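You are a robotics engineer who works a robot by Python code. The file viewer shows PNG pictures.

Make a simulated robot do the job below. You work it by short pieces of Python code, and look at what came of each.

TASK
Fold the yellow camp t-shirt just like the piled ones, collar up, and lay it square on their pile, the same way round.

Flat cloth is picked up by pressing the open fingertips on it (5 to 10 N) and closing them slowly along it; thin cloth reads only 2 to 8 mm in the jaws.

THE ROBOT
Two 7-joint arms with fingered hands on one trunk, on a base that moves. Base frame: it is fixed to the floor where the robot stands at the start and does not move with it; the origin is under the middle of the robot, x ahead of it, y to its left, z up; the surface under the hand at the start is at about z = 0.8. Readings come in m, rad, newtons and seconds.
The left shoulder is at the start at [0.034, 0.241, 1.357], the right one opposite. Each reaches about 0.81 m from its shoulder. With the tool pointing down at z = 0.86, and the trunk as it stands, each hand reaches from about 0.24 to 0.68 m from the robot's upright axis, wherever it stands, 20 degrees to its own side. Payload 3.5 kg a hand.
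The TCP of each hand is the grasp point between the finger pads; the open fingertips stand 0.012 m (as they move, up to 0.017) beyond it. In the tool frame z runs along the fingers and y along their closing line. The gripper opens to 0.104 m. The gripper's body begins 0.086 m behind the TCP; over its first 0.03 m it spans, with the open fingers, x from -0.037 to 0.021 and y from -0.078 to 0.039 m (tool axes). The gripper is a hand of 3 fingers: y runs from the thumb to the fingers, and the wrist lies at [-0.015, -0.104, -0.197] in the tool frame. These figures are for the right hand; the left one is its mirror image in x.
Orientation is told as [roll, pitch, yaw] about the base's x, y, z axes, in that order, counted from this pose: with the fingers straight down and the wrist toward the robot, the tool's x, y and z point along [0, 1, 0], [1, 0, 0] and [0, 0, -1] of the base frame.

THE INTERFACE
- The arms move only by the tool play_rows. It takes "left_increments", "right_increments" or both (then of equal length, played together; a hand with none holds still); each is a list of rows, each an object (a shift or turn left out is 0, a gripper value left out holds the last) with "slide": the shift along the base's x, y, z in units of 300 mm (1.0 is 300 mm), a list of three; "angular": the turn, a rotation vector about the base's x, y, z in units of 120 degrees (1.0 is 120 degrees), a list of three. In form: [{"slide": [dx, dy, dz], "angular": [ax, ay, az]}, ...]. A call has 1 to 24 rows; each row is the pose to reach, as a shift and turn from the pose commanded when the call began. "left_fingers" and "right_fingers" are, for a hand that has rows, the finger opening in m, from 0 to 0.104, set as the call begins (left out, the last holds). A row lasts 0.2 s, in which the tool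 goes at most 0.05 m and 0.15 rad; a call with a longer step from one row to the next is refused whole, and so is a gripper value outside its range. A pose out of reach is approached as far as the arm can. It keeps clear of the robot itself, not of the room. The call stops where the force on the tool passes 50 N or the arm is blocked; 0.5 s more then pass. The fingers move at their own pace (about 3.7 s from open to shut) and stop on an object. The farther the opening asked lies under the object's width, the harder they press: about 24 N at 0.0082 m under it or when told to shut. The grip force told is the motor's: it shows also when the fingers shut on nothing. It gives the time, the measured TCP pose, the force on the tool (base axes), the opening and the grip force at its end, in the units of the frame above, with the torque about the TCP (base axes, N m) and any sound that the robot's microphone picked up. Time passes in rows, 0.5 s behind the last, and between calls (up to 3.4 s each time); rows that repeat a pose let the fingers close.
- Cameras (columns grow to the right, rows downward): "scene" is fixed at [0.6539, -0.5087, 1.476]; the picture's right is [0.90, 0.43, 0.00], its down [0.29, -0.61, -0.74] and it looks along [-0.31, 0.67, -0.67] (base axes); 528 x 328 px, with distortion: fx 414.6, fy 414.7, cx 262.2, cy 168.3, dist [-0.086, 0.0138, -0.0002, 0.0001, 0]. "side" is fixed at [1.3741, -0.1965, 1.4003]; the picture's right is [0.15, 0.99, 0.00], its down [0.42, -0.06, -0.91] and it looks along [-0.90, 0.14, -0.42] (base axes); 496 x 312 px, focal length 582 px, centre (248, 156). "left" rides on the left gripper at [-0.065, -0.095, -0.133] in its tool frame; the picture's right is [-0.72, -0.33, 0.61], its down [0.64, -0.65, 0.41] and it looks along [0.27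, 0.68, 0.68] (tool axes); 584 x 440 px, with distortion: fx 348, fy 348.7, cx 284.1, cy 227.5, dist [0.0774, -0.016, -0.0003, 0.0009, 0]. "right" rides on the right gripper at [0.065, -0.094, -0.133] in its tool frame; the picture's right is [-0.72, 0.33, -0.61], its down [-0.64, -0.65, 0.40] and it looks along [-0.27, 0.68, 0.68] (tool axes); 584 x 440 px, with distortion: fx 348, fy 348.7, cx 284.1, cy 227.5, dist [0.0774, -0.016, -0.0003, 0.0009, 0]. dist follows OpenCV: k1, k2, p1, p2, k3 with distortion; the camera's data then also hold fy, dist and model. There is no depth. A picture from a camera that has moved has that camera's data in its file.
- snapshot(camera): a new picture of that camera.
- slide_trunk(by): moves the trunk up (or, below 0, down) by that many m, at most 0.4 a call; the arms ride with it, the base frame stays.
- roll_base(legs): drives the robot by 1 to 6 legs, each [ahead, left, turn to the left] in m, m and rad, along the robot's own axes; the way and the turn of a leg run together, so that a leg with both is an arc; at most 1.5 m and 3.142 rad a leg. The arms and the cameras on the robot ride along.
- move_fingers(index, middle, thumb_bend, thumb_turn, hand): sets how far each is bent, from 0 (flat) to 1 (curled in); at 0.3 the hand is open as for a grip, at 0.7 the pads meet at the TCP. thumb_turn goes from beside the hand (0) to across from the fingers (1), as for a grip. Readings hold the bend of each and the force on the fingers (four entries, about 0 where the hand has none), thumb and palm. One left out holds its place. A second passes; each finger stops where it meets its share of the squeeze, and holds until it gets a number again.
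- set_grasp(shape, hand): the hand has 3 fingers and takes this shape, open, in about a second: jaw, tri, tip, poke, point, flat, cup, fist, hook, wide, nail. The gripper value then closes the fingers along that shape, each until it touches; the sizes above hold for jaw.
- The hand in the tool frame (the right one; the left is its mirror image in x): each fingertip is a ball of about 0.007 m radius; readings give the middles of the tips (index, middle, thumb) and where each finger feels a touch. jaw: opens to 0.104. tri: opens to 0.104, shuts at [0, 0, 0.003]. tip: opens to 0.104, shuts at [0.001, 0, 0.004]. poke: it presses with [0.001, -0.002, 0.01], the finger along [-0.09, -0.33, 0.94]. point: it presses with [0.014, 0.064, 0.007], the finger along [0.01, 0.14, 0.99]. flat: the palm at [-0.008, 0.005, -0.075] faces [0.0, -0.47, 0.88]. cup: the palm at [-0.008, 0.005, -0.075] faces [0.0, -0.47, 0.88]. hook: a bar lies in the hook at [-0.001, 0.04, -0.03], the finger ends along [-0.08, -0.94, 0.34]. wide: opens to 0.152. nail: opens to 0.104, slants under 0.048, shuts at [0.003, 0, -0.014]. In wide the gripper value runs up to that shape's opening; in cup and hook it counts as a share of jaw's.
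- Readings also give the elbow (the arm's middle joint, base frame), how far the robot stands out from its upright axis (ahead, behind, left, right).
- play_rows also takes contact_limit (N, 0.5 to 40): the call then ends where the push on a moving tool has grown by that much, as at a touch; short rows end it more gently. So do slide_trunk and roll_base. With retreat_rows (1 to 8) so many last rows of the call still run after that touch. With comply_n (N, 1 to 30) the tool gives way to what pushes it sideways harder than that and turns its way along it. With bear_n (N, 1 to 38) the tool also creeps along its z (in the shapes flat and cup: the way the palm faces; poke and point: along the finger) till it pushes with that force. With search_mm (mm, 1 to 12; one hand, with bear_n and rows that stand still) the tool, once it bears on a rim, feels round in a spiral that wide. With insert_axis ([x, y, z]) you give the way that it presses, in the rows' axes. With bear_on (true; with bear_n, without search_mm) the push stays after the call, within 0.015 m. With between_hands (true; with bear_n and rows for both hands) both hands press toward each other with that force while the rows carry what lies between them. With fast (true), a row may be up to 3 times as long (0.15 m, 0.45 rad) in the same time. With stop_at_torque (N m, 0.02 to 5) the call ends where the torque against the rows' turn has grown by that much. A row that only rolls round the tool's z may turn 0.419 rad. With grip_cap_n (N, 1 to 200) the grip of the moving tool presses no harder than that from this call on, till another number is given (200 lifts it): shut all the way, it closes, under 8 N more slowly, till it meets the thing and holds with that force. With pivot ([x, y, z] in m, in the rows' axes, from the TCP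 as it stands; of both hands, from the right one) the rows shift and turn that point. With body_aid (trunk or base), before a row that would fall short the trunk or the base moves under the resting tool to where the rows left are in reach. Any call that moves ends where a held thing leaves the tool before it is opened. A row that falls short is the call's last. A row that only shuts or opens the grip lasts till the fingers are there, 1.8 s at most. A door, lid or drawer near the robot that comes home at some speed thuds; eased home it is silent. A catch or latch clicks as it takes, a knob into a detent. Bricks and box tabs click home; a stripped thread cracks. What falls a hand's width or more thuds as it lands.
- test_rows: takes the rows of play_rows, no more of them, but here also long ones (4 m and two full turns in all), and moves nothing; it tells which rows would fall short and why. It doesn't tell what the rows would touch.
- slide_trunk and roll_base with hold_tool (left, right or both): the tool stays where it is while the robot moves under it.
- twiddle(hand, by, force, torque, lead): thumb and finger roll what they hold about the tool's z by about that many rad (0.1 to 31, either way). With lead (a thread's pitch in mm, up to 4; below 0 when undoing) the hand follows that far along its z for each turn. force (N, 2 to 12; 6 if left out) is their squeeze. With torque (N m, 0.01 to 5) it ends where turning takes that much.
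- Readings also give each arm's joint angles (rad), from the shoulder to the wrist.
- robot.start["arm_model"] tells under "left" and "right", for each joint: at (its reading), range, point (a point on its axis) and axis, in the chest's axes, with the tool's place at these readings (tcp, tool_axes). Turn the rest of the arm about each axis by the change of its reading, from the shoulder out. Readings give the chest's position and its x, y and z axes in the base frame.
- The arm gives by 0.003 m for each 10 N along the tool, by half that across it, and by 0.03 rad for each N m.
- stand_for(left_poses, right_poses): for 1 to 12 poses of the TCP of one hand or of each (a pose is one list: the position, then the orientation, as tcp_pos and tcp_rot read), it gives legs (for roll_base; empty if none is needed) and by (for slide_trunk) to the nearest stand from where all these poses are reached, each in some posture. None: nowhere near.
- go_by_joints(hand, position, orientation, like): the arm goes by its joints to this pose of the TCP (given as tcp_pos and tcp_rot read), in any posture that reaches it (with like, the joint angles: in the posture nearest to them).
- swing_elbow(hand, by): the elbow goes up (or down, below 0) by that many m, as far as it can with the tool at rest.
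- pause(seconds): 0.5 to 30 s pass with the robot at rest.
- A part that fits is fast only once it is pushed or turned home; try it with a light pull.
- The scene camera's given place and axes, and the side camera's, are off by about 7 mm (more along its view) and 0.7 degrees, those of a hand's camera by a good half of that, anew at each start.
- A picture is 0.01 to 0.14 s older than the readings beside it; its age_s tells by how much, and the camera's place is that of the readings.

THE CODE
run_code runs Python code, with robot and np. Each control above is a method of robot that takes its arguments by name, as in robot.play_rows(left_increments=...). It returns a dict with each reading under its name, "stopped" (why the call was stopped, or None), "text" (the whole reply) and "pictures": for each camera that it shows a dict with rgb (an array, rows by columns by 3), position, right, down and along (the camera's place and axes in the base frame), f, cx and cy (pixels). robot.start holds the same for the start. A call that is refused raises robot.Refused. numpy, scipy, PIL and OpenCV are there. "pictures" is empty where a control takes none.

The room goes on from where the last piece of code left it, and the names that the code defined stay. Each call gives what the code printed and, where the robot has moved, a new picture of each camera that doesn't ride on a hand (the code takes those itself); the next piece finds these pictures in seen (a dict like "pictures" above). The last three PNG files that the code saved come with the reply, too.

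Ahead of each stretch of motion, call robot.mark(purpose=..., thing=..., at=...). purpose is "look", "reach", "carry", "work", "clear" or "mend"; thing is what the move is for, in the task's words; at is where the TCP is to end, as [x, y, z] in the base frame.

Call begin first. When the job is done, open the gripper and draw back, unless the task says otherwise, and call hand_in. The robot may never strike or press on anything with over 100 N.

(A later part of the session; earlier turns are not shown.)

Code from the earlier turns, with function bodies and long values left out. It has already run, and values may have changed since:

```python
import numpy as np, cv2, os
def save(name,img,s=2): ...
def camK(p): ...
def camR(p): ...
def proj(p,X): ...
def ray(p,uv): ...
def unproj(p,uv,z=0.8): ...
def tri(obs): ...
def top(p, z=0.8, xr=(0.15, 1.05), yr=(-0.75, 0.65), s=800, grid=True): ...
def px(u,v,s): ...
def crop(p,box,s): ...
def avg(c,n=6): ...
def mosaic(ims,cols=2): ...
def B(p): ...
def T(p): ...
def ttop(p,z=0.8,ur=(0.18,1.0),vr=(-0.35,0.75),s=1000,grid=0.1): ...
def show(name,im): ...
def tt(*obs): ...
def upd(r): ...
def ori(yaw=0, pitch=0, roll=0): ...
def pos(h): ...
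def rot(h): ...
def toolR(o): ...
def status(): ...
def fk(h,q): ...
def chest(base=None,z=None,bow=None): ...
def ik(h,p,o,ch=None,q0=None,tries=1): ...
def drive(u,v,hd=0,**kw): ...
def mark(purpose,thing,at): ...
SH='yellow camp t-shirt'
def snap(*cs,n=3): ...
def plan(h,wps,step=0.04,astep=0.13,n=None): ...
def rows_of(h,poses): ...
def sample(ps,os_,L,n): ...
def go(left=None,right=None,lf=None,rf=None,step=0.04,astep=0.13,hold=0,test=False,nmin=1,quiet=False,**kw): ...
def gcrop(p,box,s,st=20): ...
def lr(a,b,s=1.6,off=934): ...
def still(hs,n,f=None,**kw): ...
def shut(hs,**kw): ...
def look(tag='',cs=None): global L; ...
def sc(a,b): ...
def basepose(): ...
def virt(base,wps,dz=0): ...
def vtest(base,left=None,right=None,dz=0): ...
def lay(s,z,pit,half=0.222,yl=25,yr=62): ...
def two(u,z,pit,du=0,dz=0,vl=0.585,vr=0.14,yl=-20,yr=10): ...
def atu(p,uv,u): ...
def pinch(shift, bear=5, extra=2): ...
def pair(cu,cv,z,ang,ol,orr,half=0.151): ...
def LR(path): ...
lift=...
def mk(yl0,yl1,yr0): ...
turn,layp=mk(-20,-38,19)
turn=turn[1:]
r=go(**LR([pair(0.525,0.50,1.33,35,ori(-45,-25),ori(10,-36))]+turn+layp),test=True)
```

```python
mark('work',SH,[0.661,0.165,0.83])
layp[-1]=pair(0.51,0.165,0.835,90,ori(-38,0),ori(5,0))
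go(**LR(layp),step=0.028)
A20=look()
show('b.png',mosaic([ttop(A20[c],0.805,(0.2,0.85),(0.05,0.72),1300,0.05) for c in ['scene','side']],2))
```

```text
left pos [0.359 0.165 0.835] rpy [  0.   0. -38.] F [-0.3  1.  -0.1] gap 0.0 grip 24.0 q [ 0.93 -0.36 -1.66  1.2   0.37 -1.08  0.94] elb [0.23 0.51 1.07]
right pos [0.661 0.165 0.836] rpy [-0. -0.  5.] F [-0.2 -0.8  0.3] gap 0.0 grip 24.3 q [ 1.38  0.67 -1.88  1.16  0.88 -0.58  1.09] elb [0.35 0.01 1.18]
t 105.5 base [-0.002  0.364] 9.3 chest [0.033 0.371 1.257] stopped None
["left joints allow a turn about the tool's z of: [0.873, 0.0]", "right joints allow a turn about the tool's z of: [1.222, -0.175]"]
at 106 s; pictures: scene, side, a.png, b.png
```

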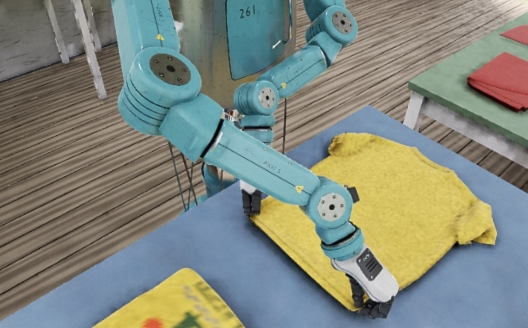

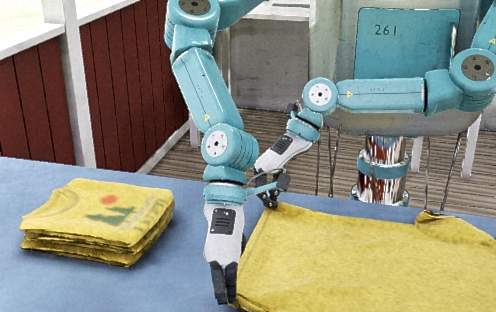

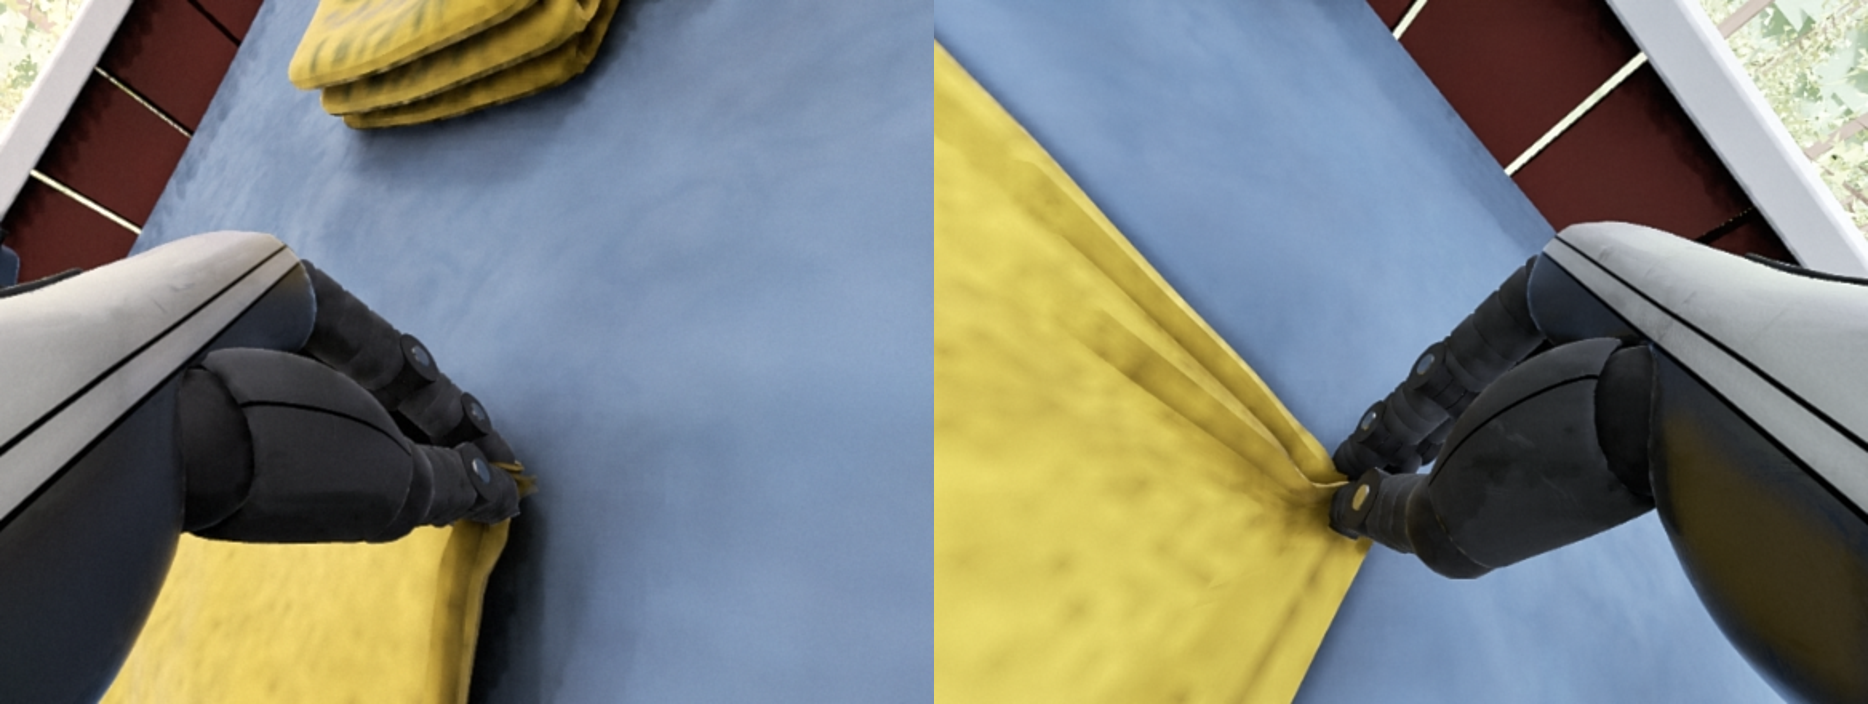

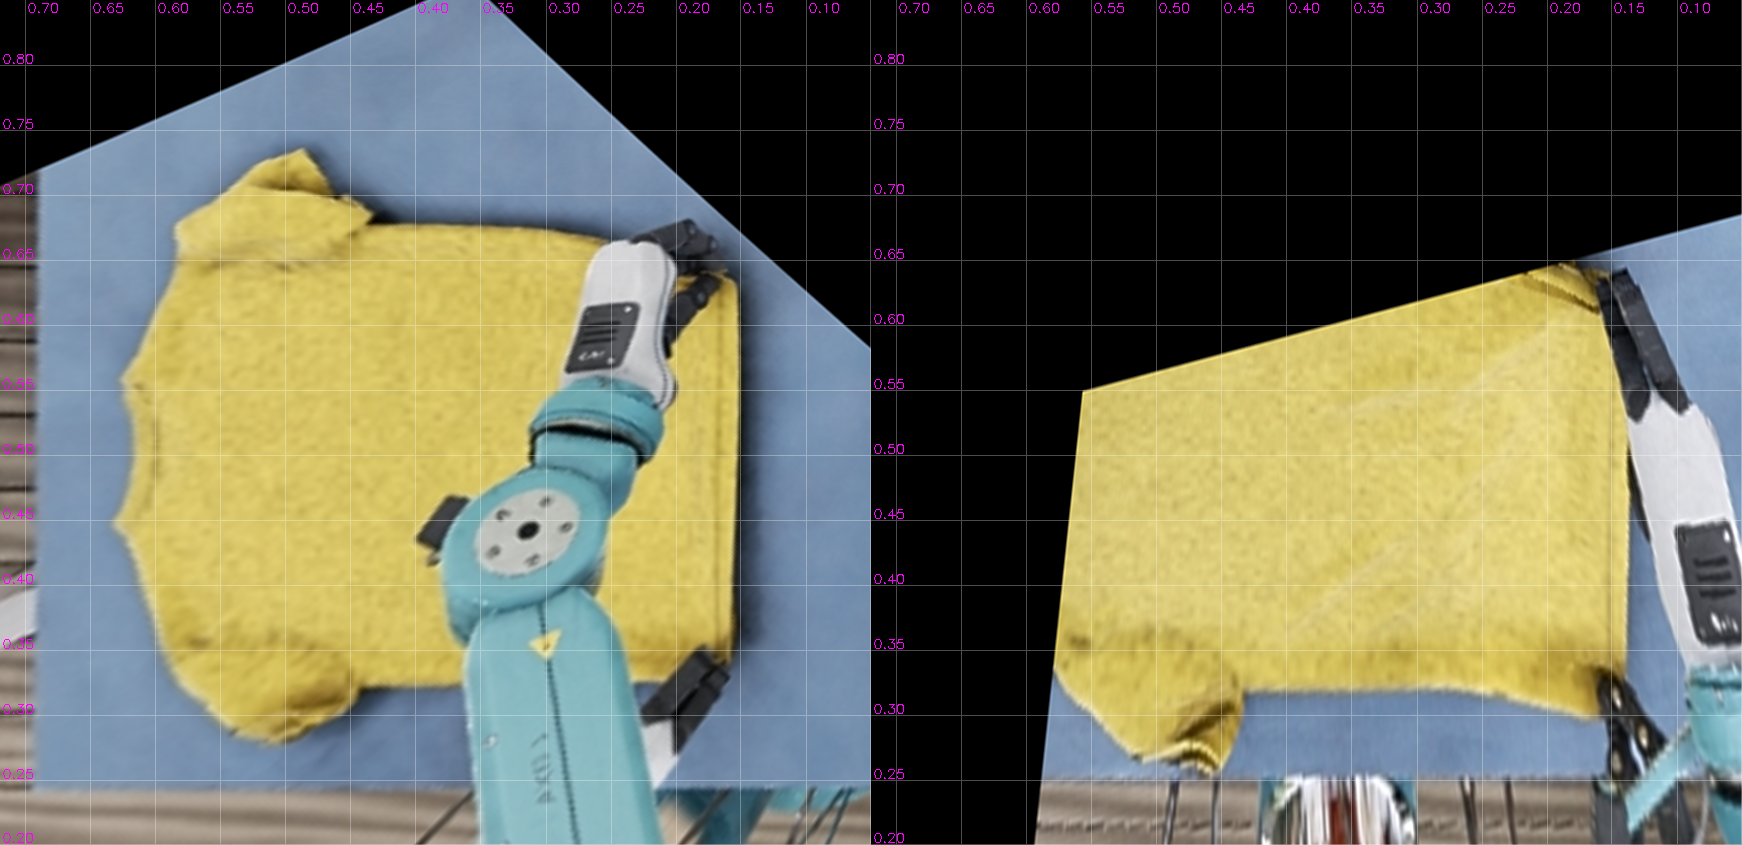

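```python
def unpinch(shift,to=0.04,extra=1,**kw):
    n=int(np.ceil(to/0.0056))+1;a={}
    for h,d in shift.items():
        d=B(d)/0.3
        a[h+'_increments']=[{'slide':[float(x) for x in d*min(1,max(0,i)/(n-1))]} for i in range(n+extra)]
        a[h+'_fingers']=to
    upd(robot.play_rows(**a,**kw));status()
mark('clear',SH,[0.345,0.17,0.87])
go(left=[([0.359,0.162,0.8155],None)],right=[([0.661,0.162,0.819],ori(3))],step=0.012,quiet=True)
unpinch({'left':[-0.016,0.004,0]},0.04)
mark('reach',SH,[0.73,0.50,0.815])
wl=[([0.345,0.175,0.865],ori(-38)),([0.45,0.40,0.93],ori(-25)),([0.54,0.55,0.95],ori(-15,-5))]
r=go(left=wl,test=True)
if 'every row is in reach' in r['text']:
    go(left=wl,lf=0.05,quiet=True)
    r=drive(0.07,0.36,0,hold_tool='right');status()
    A21=look()
    show('b.png',mosaic([ttop(A21[c],0.805,(0.2,0.85),(0.05,0.72),1300,0.05) for c in ['scene','side']],2))
```

```text
left pos [0.344 0.166 0.816] rpy [  0.   0. -38.] F [ 0.4 -0.  -0.3] gap 0.0409 grip 0.0 q [ 0.92 -0.36 -1.74  1.2   0.35 -1.05  1.02] elb [0.23 0.51 1.07]
right pos [0.662 0.162 0.819] rpy [-0. -0.  3.] F [ 0.2 -0.5  1.2] gap 0.0 grip 24.1 q [ 1.34  0.64 -1.88  1.09  0.86 -0.57  1.12] elb [0.36 0.02 1.16]
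t 109.9 base [-0.002  0.364] 9.3 chest [0.033 0.371 1.257] stopped None
every row is in reach
left fingertips at the last pose, as now bent (base frame): [[0.733, 0.263, 0.948], [0.743, 0.278, 0.948], [0.694, 0.303, 0.944]]
left pos [0.633 0.459 0.95 ] rpy [  0.  -5. -24.] F [ 0.3  0.5 -0.4] gap 0.0486 grip 0.0 q [ 1.1   0.57 -1.19  1.69  0.68 -1.07  0.68] elb [0.36 0.74 1.12]
right pos [0.663 0.165 0.819] rpy [0. 0. 3.] F [-0.5 -0.4  1.2] gap 0.0 grip 24.0 q [ 1.32  0.56 -1.86  1.3   0.68 -0.7   1.25] elb [ 0.38 -0.01  1.16]
t 115.2 base [0.07  0.362] 0.4 chest [0.105 0.362 1.257] stopped None
at 115 s; pictures: scene, side, a.png, b.png
```

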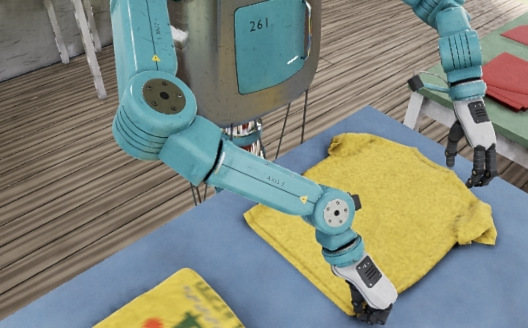

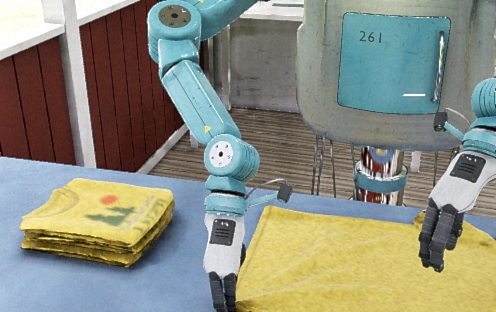

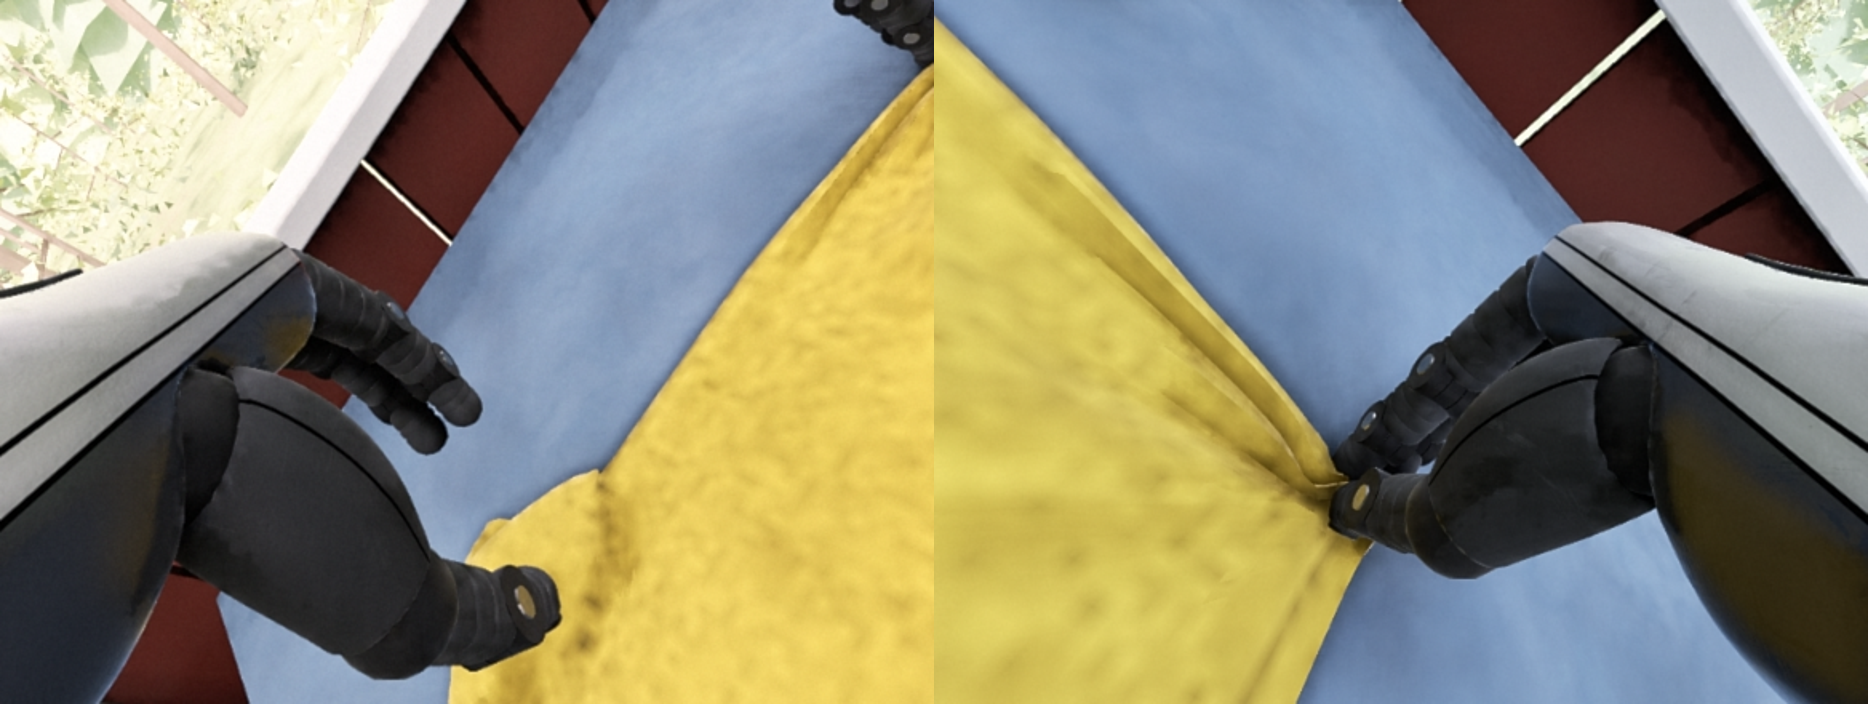

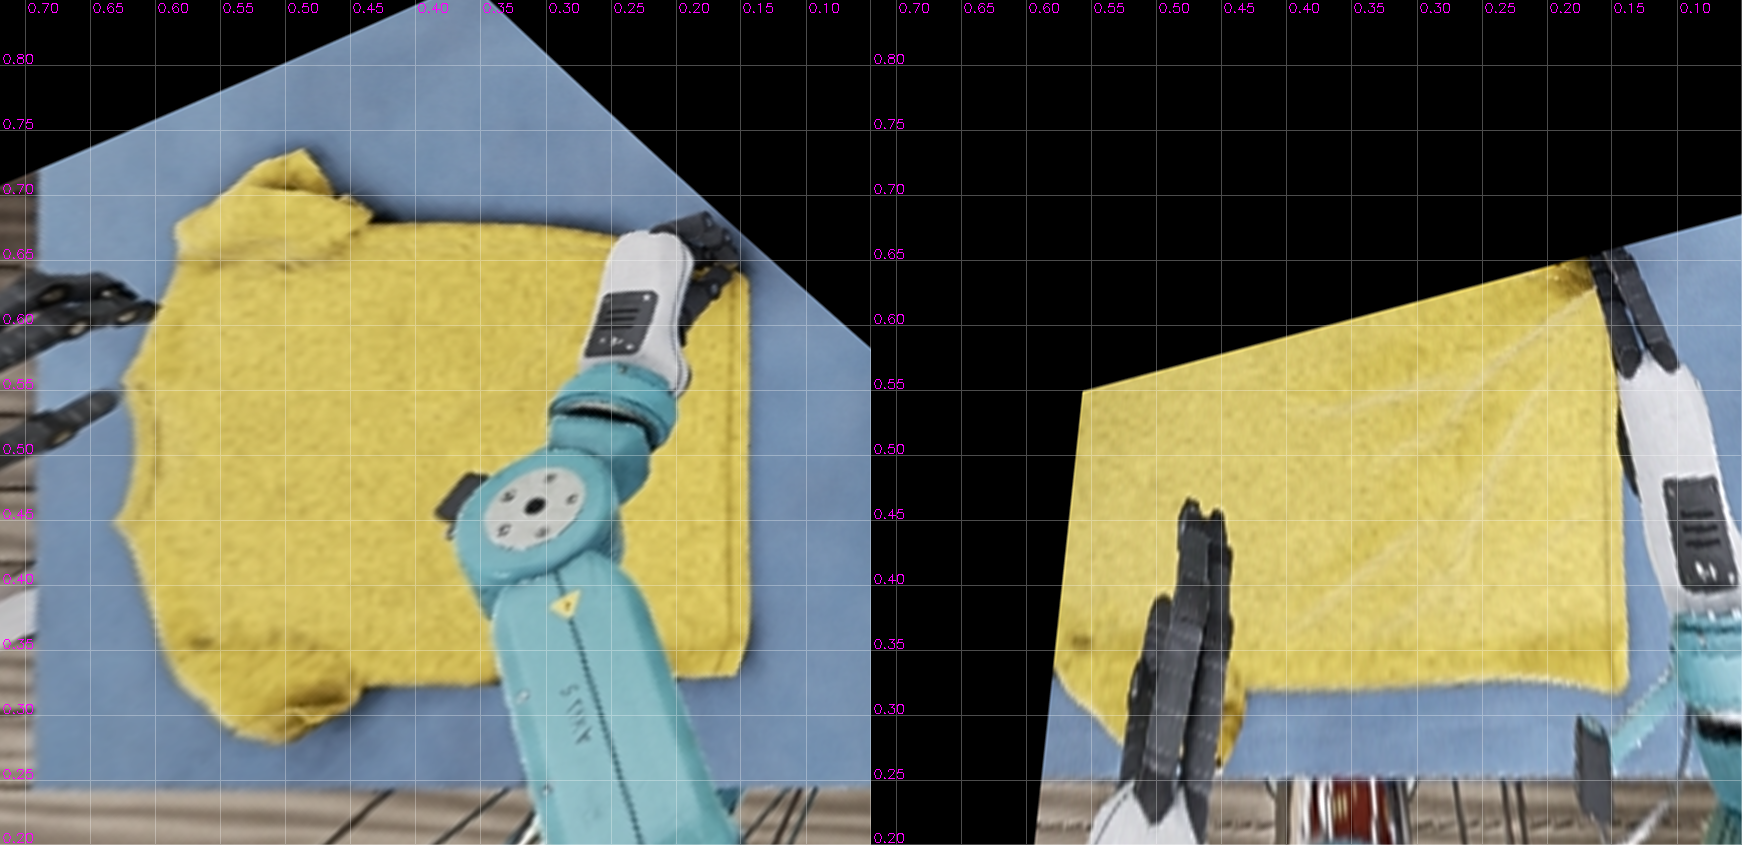

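```python
mark('reach',SH,[0.725,0.50,0.815])
go(left=[([0.705,0.555,0.89],ori(-12,-5))])
A22=snap('left','scene',n=5)
show('a.png',mosaic([gcrop(A22['left'],(230,100,530,380),3),gcrop(A22['scene'],(440,180,520,265),10,10)]))
show('b.png',mosaic([ttop(A22[c],0.81,(0.6,0.8),(0.4,0.65),3000,0.05) for c in ['scene','left']],2))
```

```text
left pos [0.705 0.555 0.89 ] rpy [  0.  -5. -12.] F [-0.2 -0.5 -0.2] gap 0.0486 grip 0.0 q [ 1.06  0.56 -1.15  1.29  0.69 -0.85  0.58] elb [0.35 0.74 1.11]
right pos [0.663 0.164 0.819] rpy [0. 0. 3.] F [-0.5 -0.6  1.2] gap 0.0 grip 23.8 q [ 1.32  0.56 -1.86  1.3   0.68 -0.7   1.25] elb [ 0.38 -0.02  1.16]
t 116.5 base [0.07  0.362] 0.4 chest [0.105 0.362 1.257] stopped None
["left joints allow a turn about the tool's z of: [1.047, -1.571]"]
at 117 s; pictures: scene, side, a.png, b.png
```

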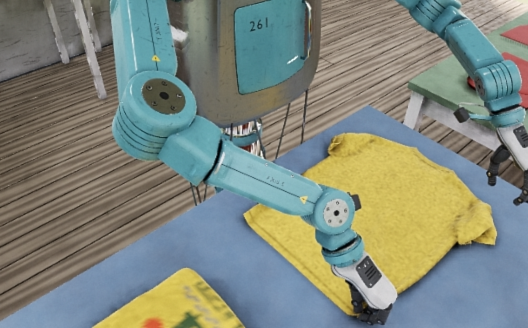

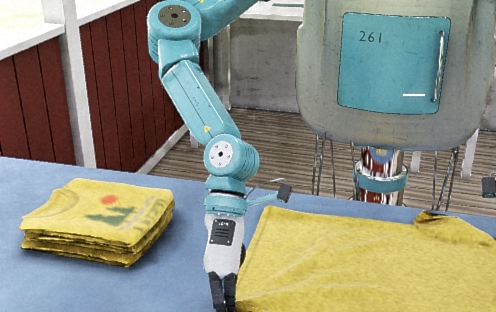

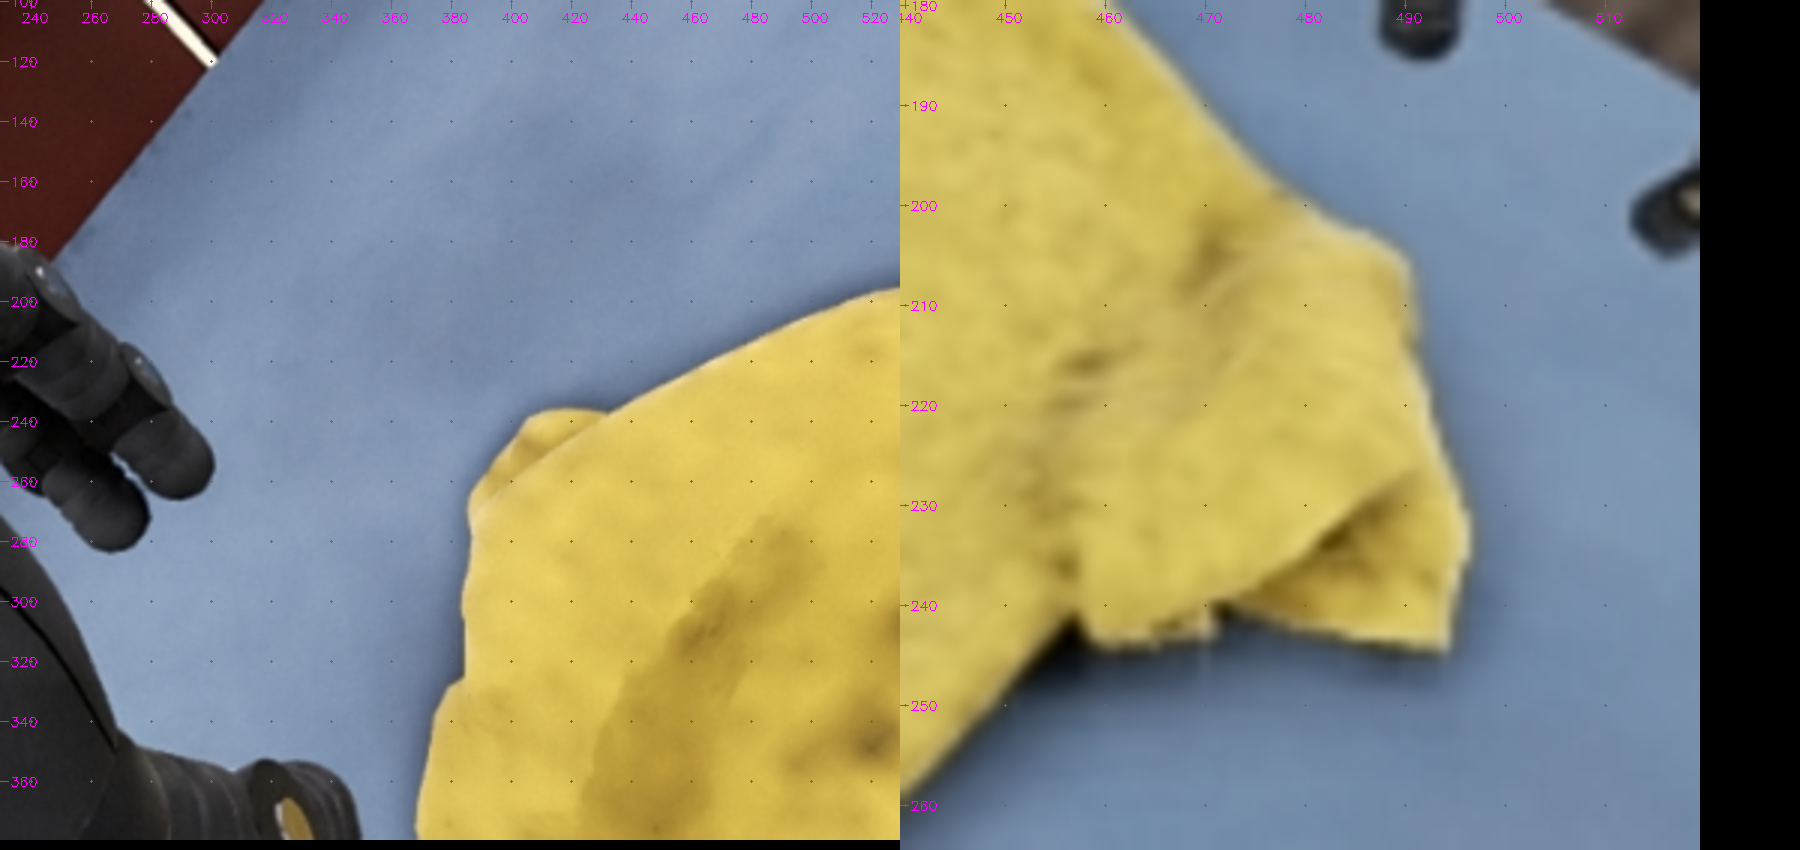

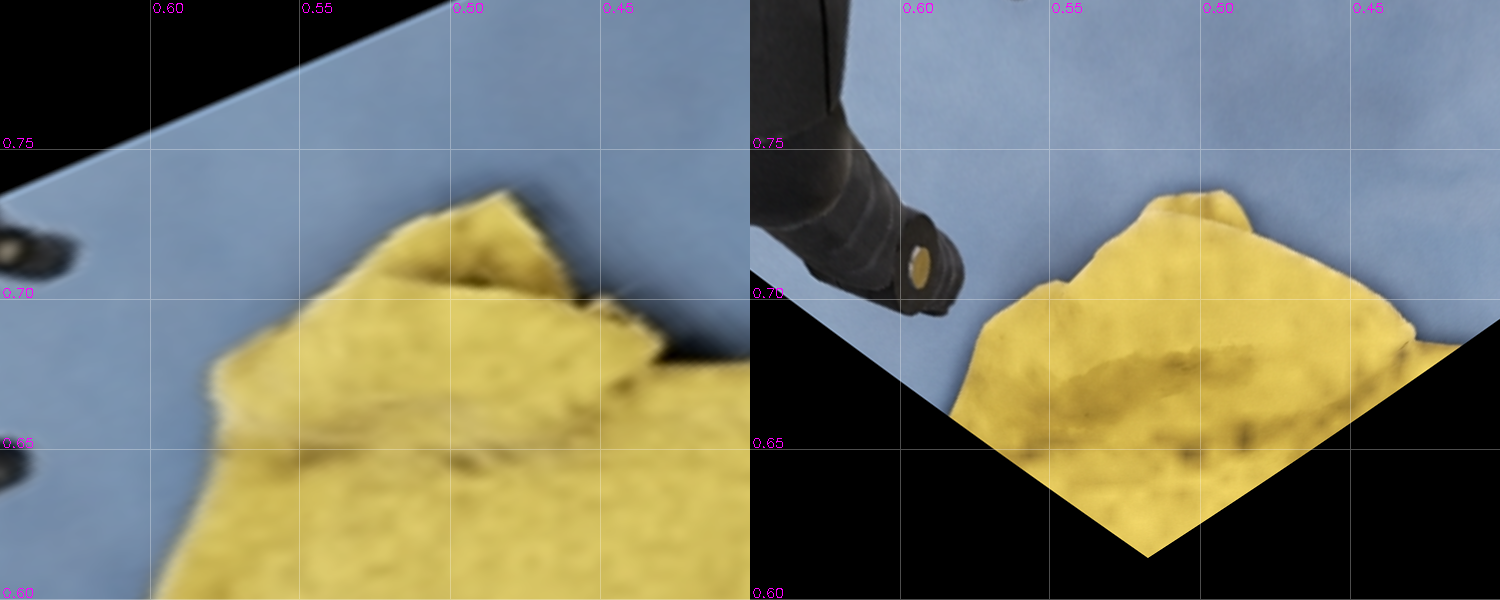

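```python
go(left=[([0.726,0.508,0.845],ori(-8,0)),([0.726,0.505,0.8135],ori(-8,0))],lf=0.04,step=0.015,quiet=True)
pinch({'left':[0,0,0]})
A23=snap('left')
mark('work',SH,[0.505,0.525,0.825])
wl=[([0.722,0.512,0.835],ori(-8,0)),([0.675,0.522,0.885],ori(-8,-8)),([0.61,0.527,0.912],ori(-8,-18)),([0.55,0.527,0.88],ori(-8,-28)),([0.512,0.527,0.835],ori(-8,-33))]
wr=[([0.661,0.161,0.826],ori(3,0)),([0.64,0.16,0.85],ori(3,-8)),([0.606,0.16,0.86],ori(3,-18)),([0.578,0.16,0.848],ori(3,-28)),([0.557,0.16,0.828],ori(3,-33))]
r=go(left=wl,right=wr,test=True)
show('c.png',crop(A23['left'],(150,150,584,440),2))
```

```text
left pos [0.726 0.504 0.815] rpy [-0. -0. -8.] F [0.4 0.9 5.1] gap 0.0 grip 23.8 q [ 1.07  0.21 -1.17  0.76  0.66 -0.73  0.54] elb [0.38 0.64 1.1 ]
right pos [0.663 0.164 0.819] rpy [0. 0. 3.] F [-0.  -0.4  1. ] gap 0.0 grip 24.0 q [ 1.32  0.56 -1.86  1.3   0.68 -0.7   1.25] elb [ 0.38 -0.01  1.16]
t 122.9 base [0.07  0.362] 0.4 chest [0.104 0.362 1.257] stopped None
every row is in reach
left fingertips at the last pose, as now bent (base frame): [[0.681, 0.269, 0.831], [0.689, 0.282, 0.831], [0.675, 0.28, 0.824]]
right fingertips at the last pose, as now bent (base frame): [[0.58, -0.073, 0.825], [0.576, -0.086, 0.825], [0.567, -0.076, 0.819]]
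at 123 s; pictures: scene, side, c.png
```

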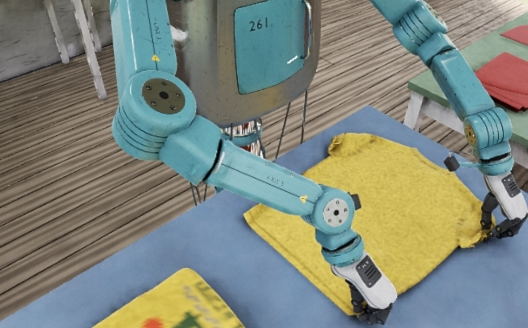

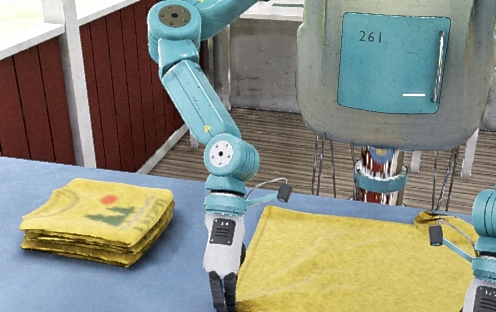

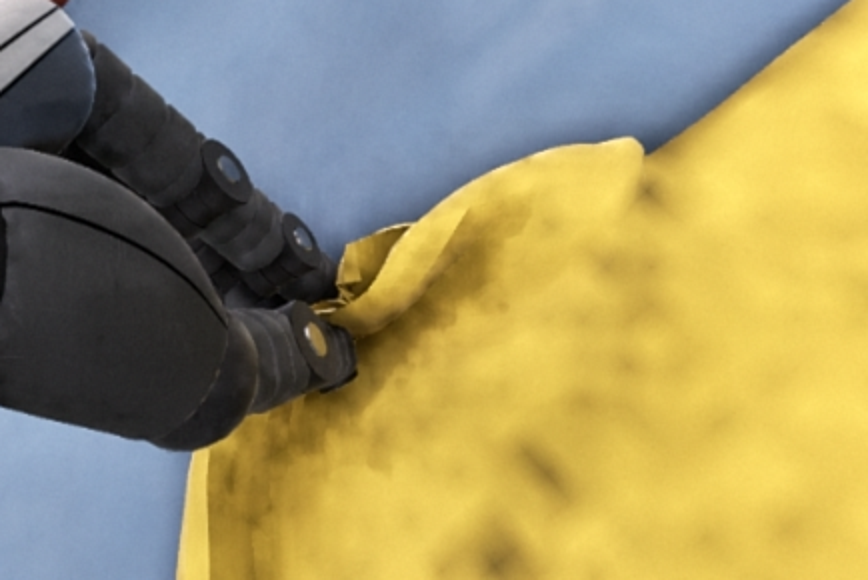

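```python
go(left=wl,right=wr,step=0.02)
A24=look()
show('b.png',mosaic([ttop(A24[c],0.808,(0.25,0.75),(0.08,0.68),1500,0.05) for c in ['scene','side','left','right']],2))
```

```text
left pos [0.511 0.527 0.833] rpy [ -0. -33.  -8.] F [-0.4 -0.7 -1.2] gap 0.0 grip 24.1 q [ 0.26  0.77 -1.08  1.96 -0.79 -0.88  1.58] elb [0.18 0.79 1.03]
right pos [0.557 0.16  0.828] rpy [ -0. -33.   3.] F [1.1 0.3 0.9] gap 0.0 grip 23.8 q [ 0.88  0.83 -1.76  1.84 -0.65 -1.12  2.  ] elb [ 0.28 -0.08  1.09]
t 126.4 base [0.07  0.362] 0.4 chest [0.105 0.362 1.257] stopped None
["left joints allow a turn about the tool's z of: [1.92, -1.92]", "right joints allow a turn about the tool's z of: [2.967, -5.411]"]
at 127 s; pictures: scene, side, a.png, b.png
```

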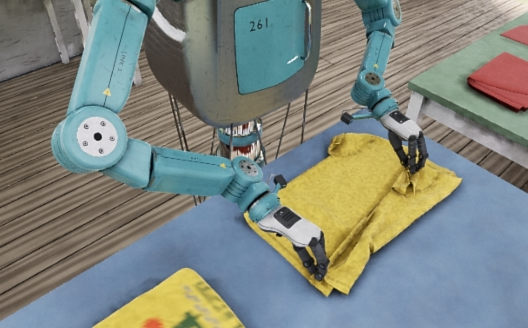

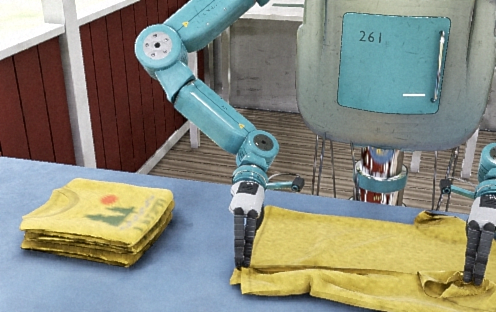

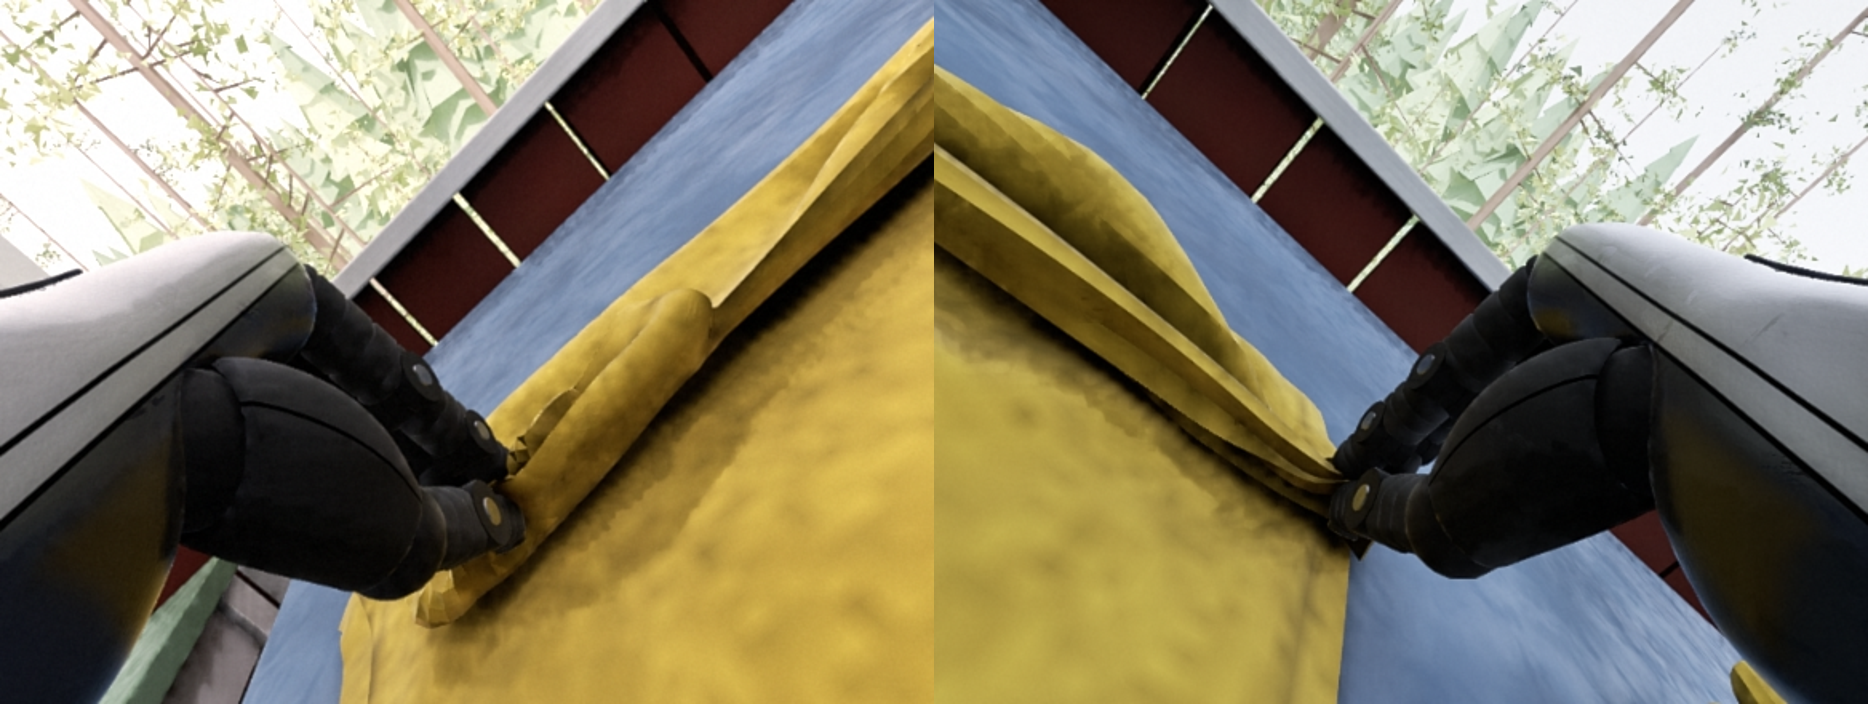

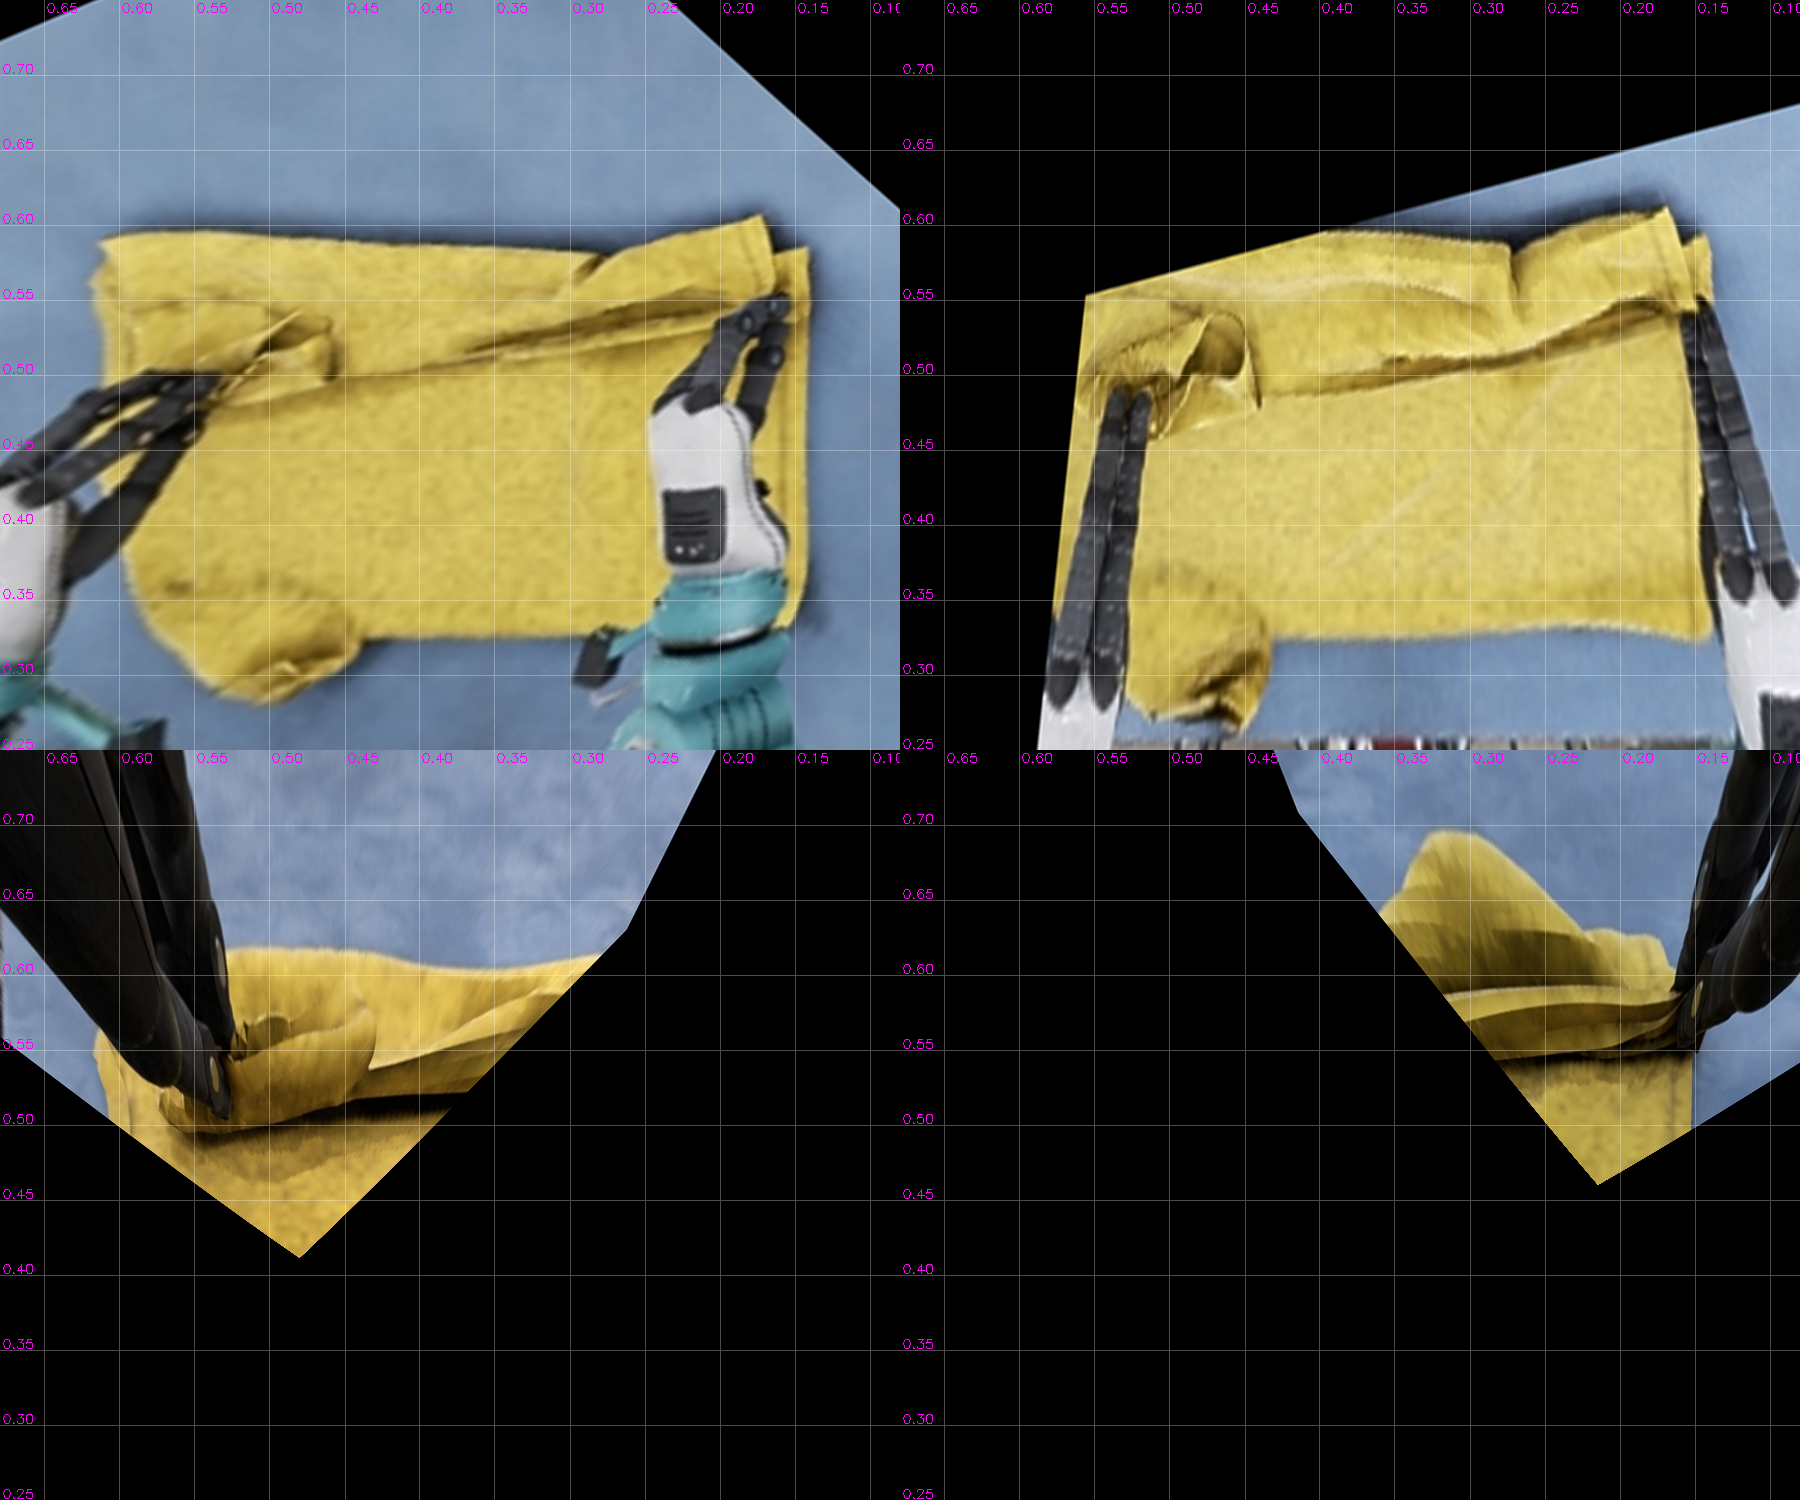

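```python
mark('clear',SH,[0.50,0.16,0.87])
go(left=[([0.511,0.527,0.825],ori(-8,-30))],right=[([0.557,0.159,0.823],ori(3,-30))],step=0.01,quiet=True)
unpinch({'left':[-0.018,0,0],'right':[-0.018,0,0]},0.036,extra=0)
wl=[([0.465,0.527,0.829],ori(-8,-27)),([0.455,0.535,0.87],ori(-8,-18)),([0.47,0.56,0.92],ori(-10,-5))]
wr=[([0.515,0.158,0.826],ori(3,-27)),([0.505,0.155,0.87],ori(3,-18)),([0.50,0.13,0.92],ori(5,-5))]
go(left=wl,right=wr,step=0.02)
A25=look()
show('b.png',mosaic([ttop(A25[c],0.808,(0.25,0.70),(0.08,0.68),1500,0.05) for c in ['scene','side','left','right']],2))
```

```text
left pos [0.494 0.529 0.826] rpy [  0. -30.  -8.] F [ 1.5 -0.9  2.3] gap 0.0364 grip 0.0 q [ 0.24  0.79 -1.09  2.   -0.74 -0.92  1.53] elb [0.17 0.8  1.03]
right pos [0.541 0.159 0.826] rpy [ -0. -30.   3.] F [ 2.6 -0.2  6.3] gap 0.038 grip 0.0 q [ 0.89  0.86 -1.79  1.9  -0.6  -1.13  1.97] elb [ 0.28 -0.09  1.1 ]
t 130.2 base [0.07  0.362] 0.4 chest [0.105 0.362 1.257] stopped None
left pos [0.47  0.559 0.919] rpy [  0.  -5. -10.] F [-0.2  0.2 -0.8] gap 0.0358 grip 0.0 q [ 0.57  1.   -0.99  2.37  0.29 -1.27  1.07] elb [0.22 0.84 1.1 ]
right pos [0.498 0.13  0.918] rpy [ 0. -5.  5.] F [ 0.2 -0.2  0.9] gap 0.0373 grip 0.2 q [ 1.27  1.12 -1.72  2.28  0.35 -1.09  1.43] elb [ 0.27 -0.14  1.19]
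t 132.1 base [0.07  0.362] 0.4 chest [0.105 0.362 1.256] stopped None
["left joints allow a turn about the tool's z of: [4.363, -0.873]", "right joints allow a turn about the tool's z of: [1.745, -0.698]"]
at 132 s; pictures: scene, side, a.png, b.png
```

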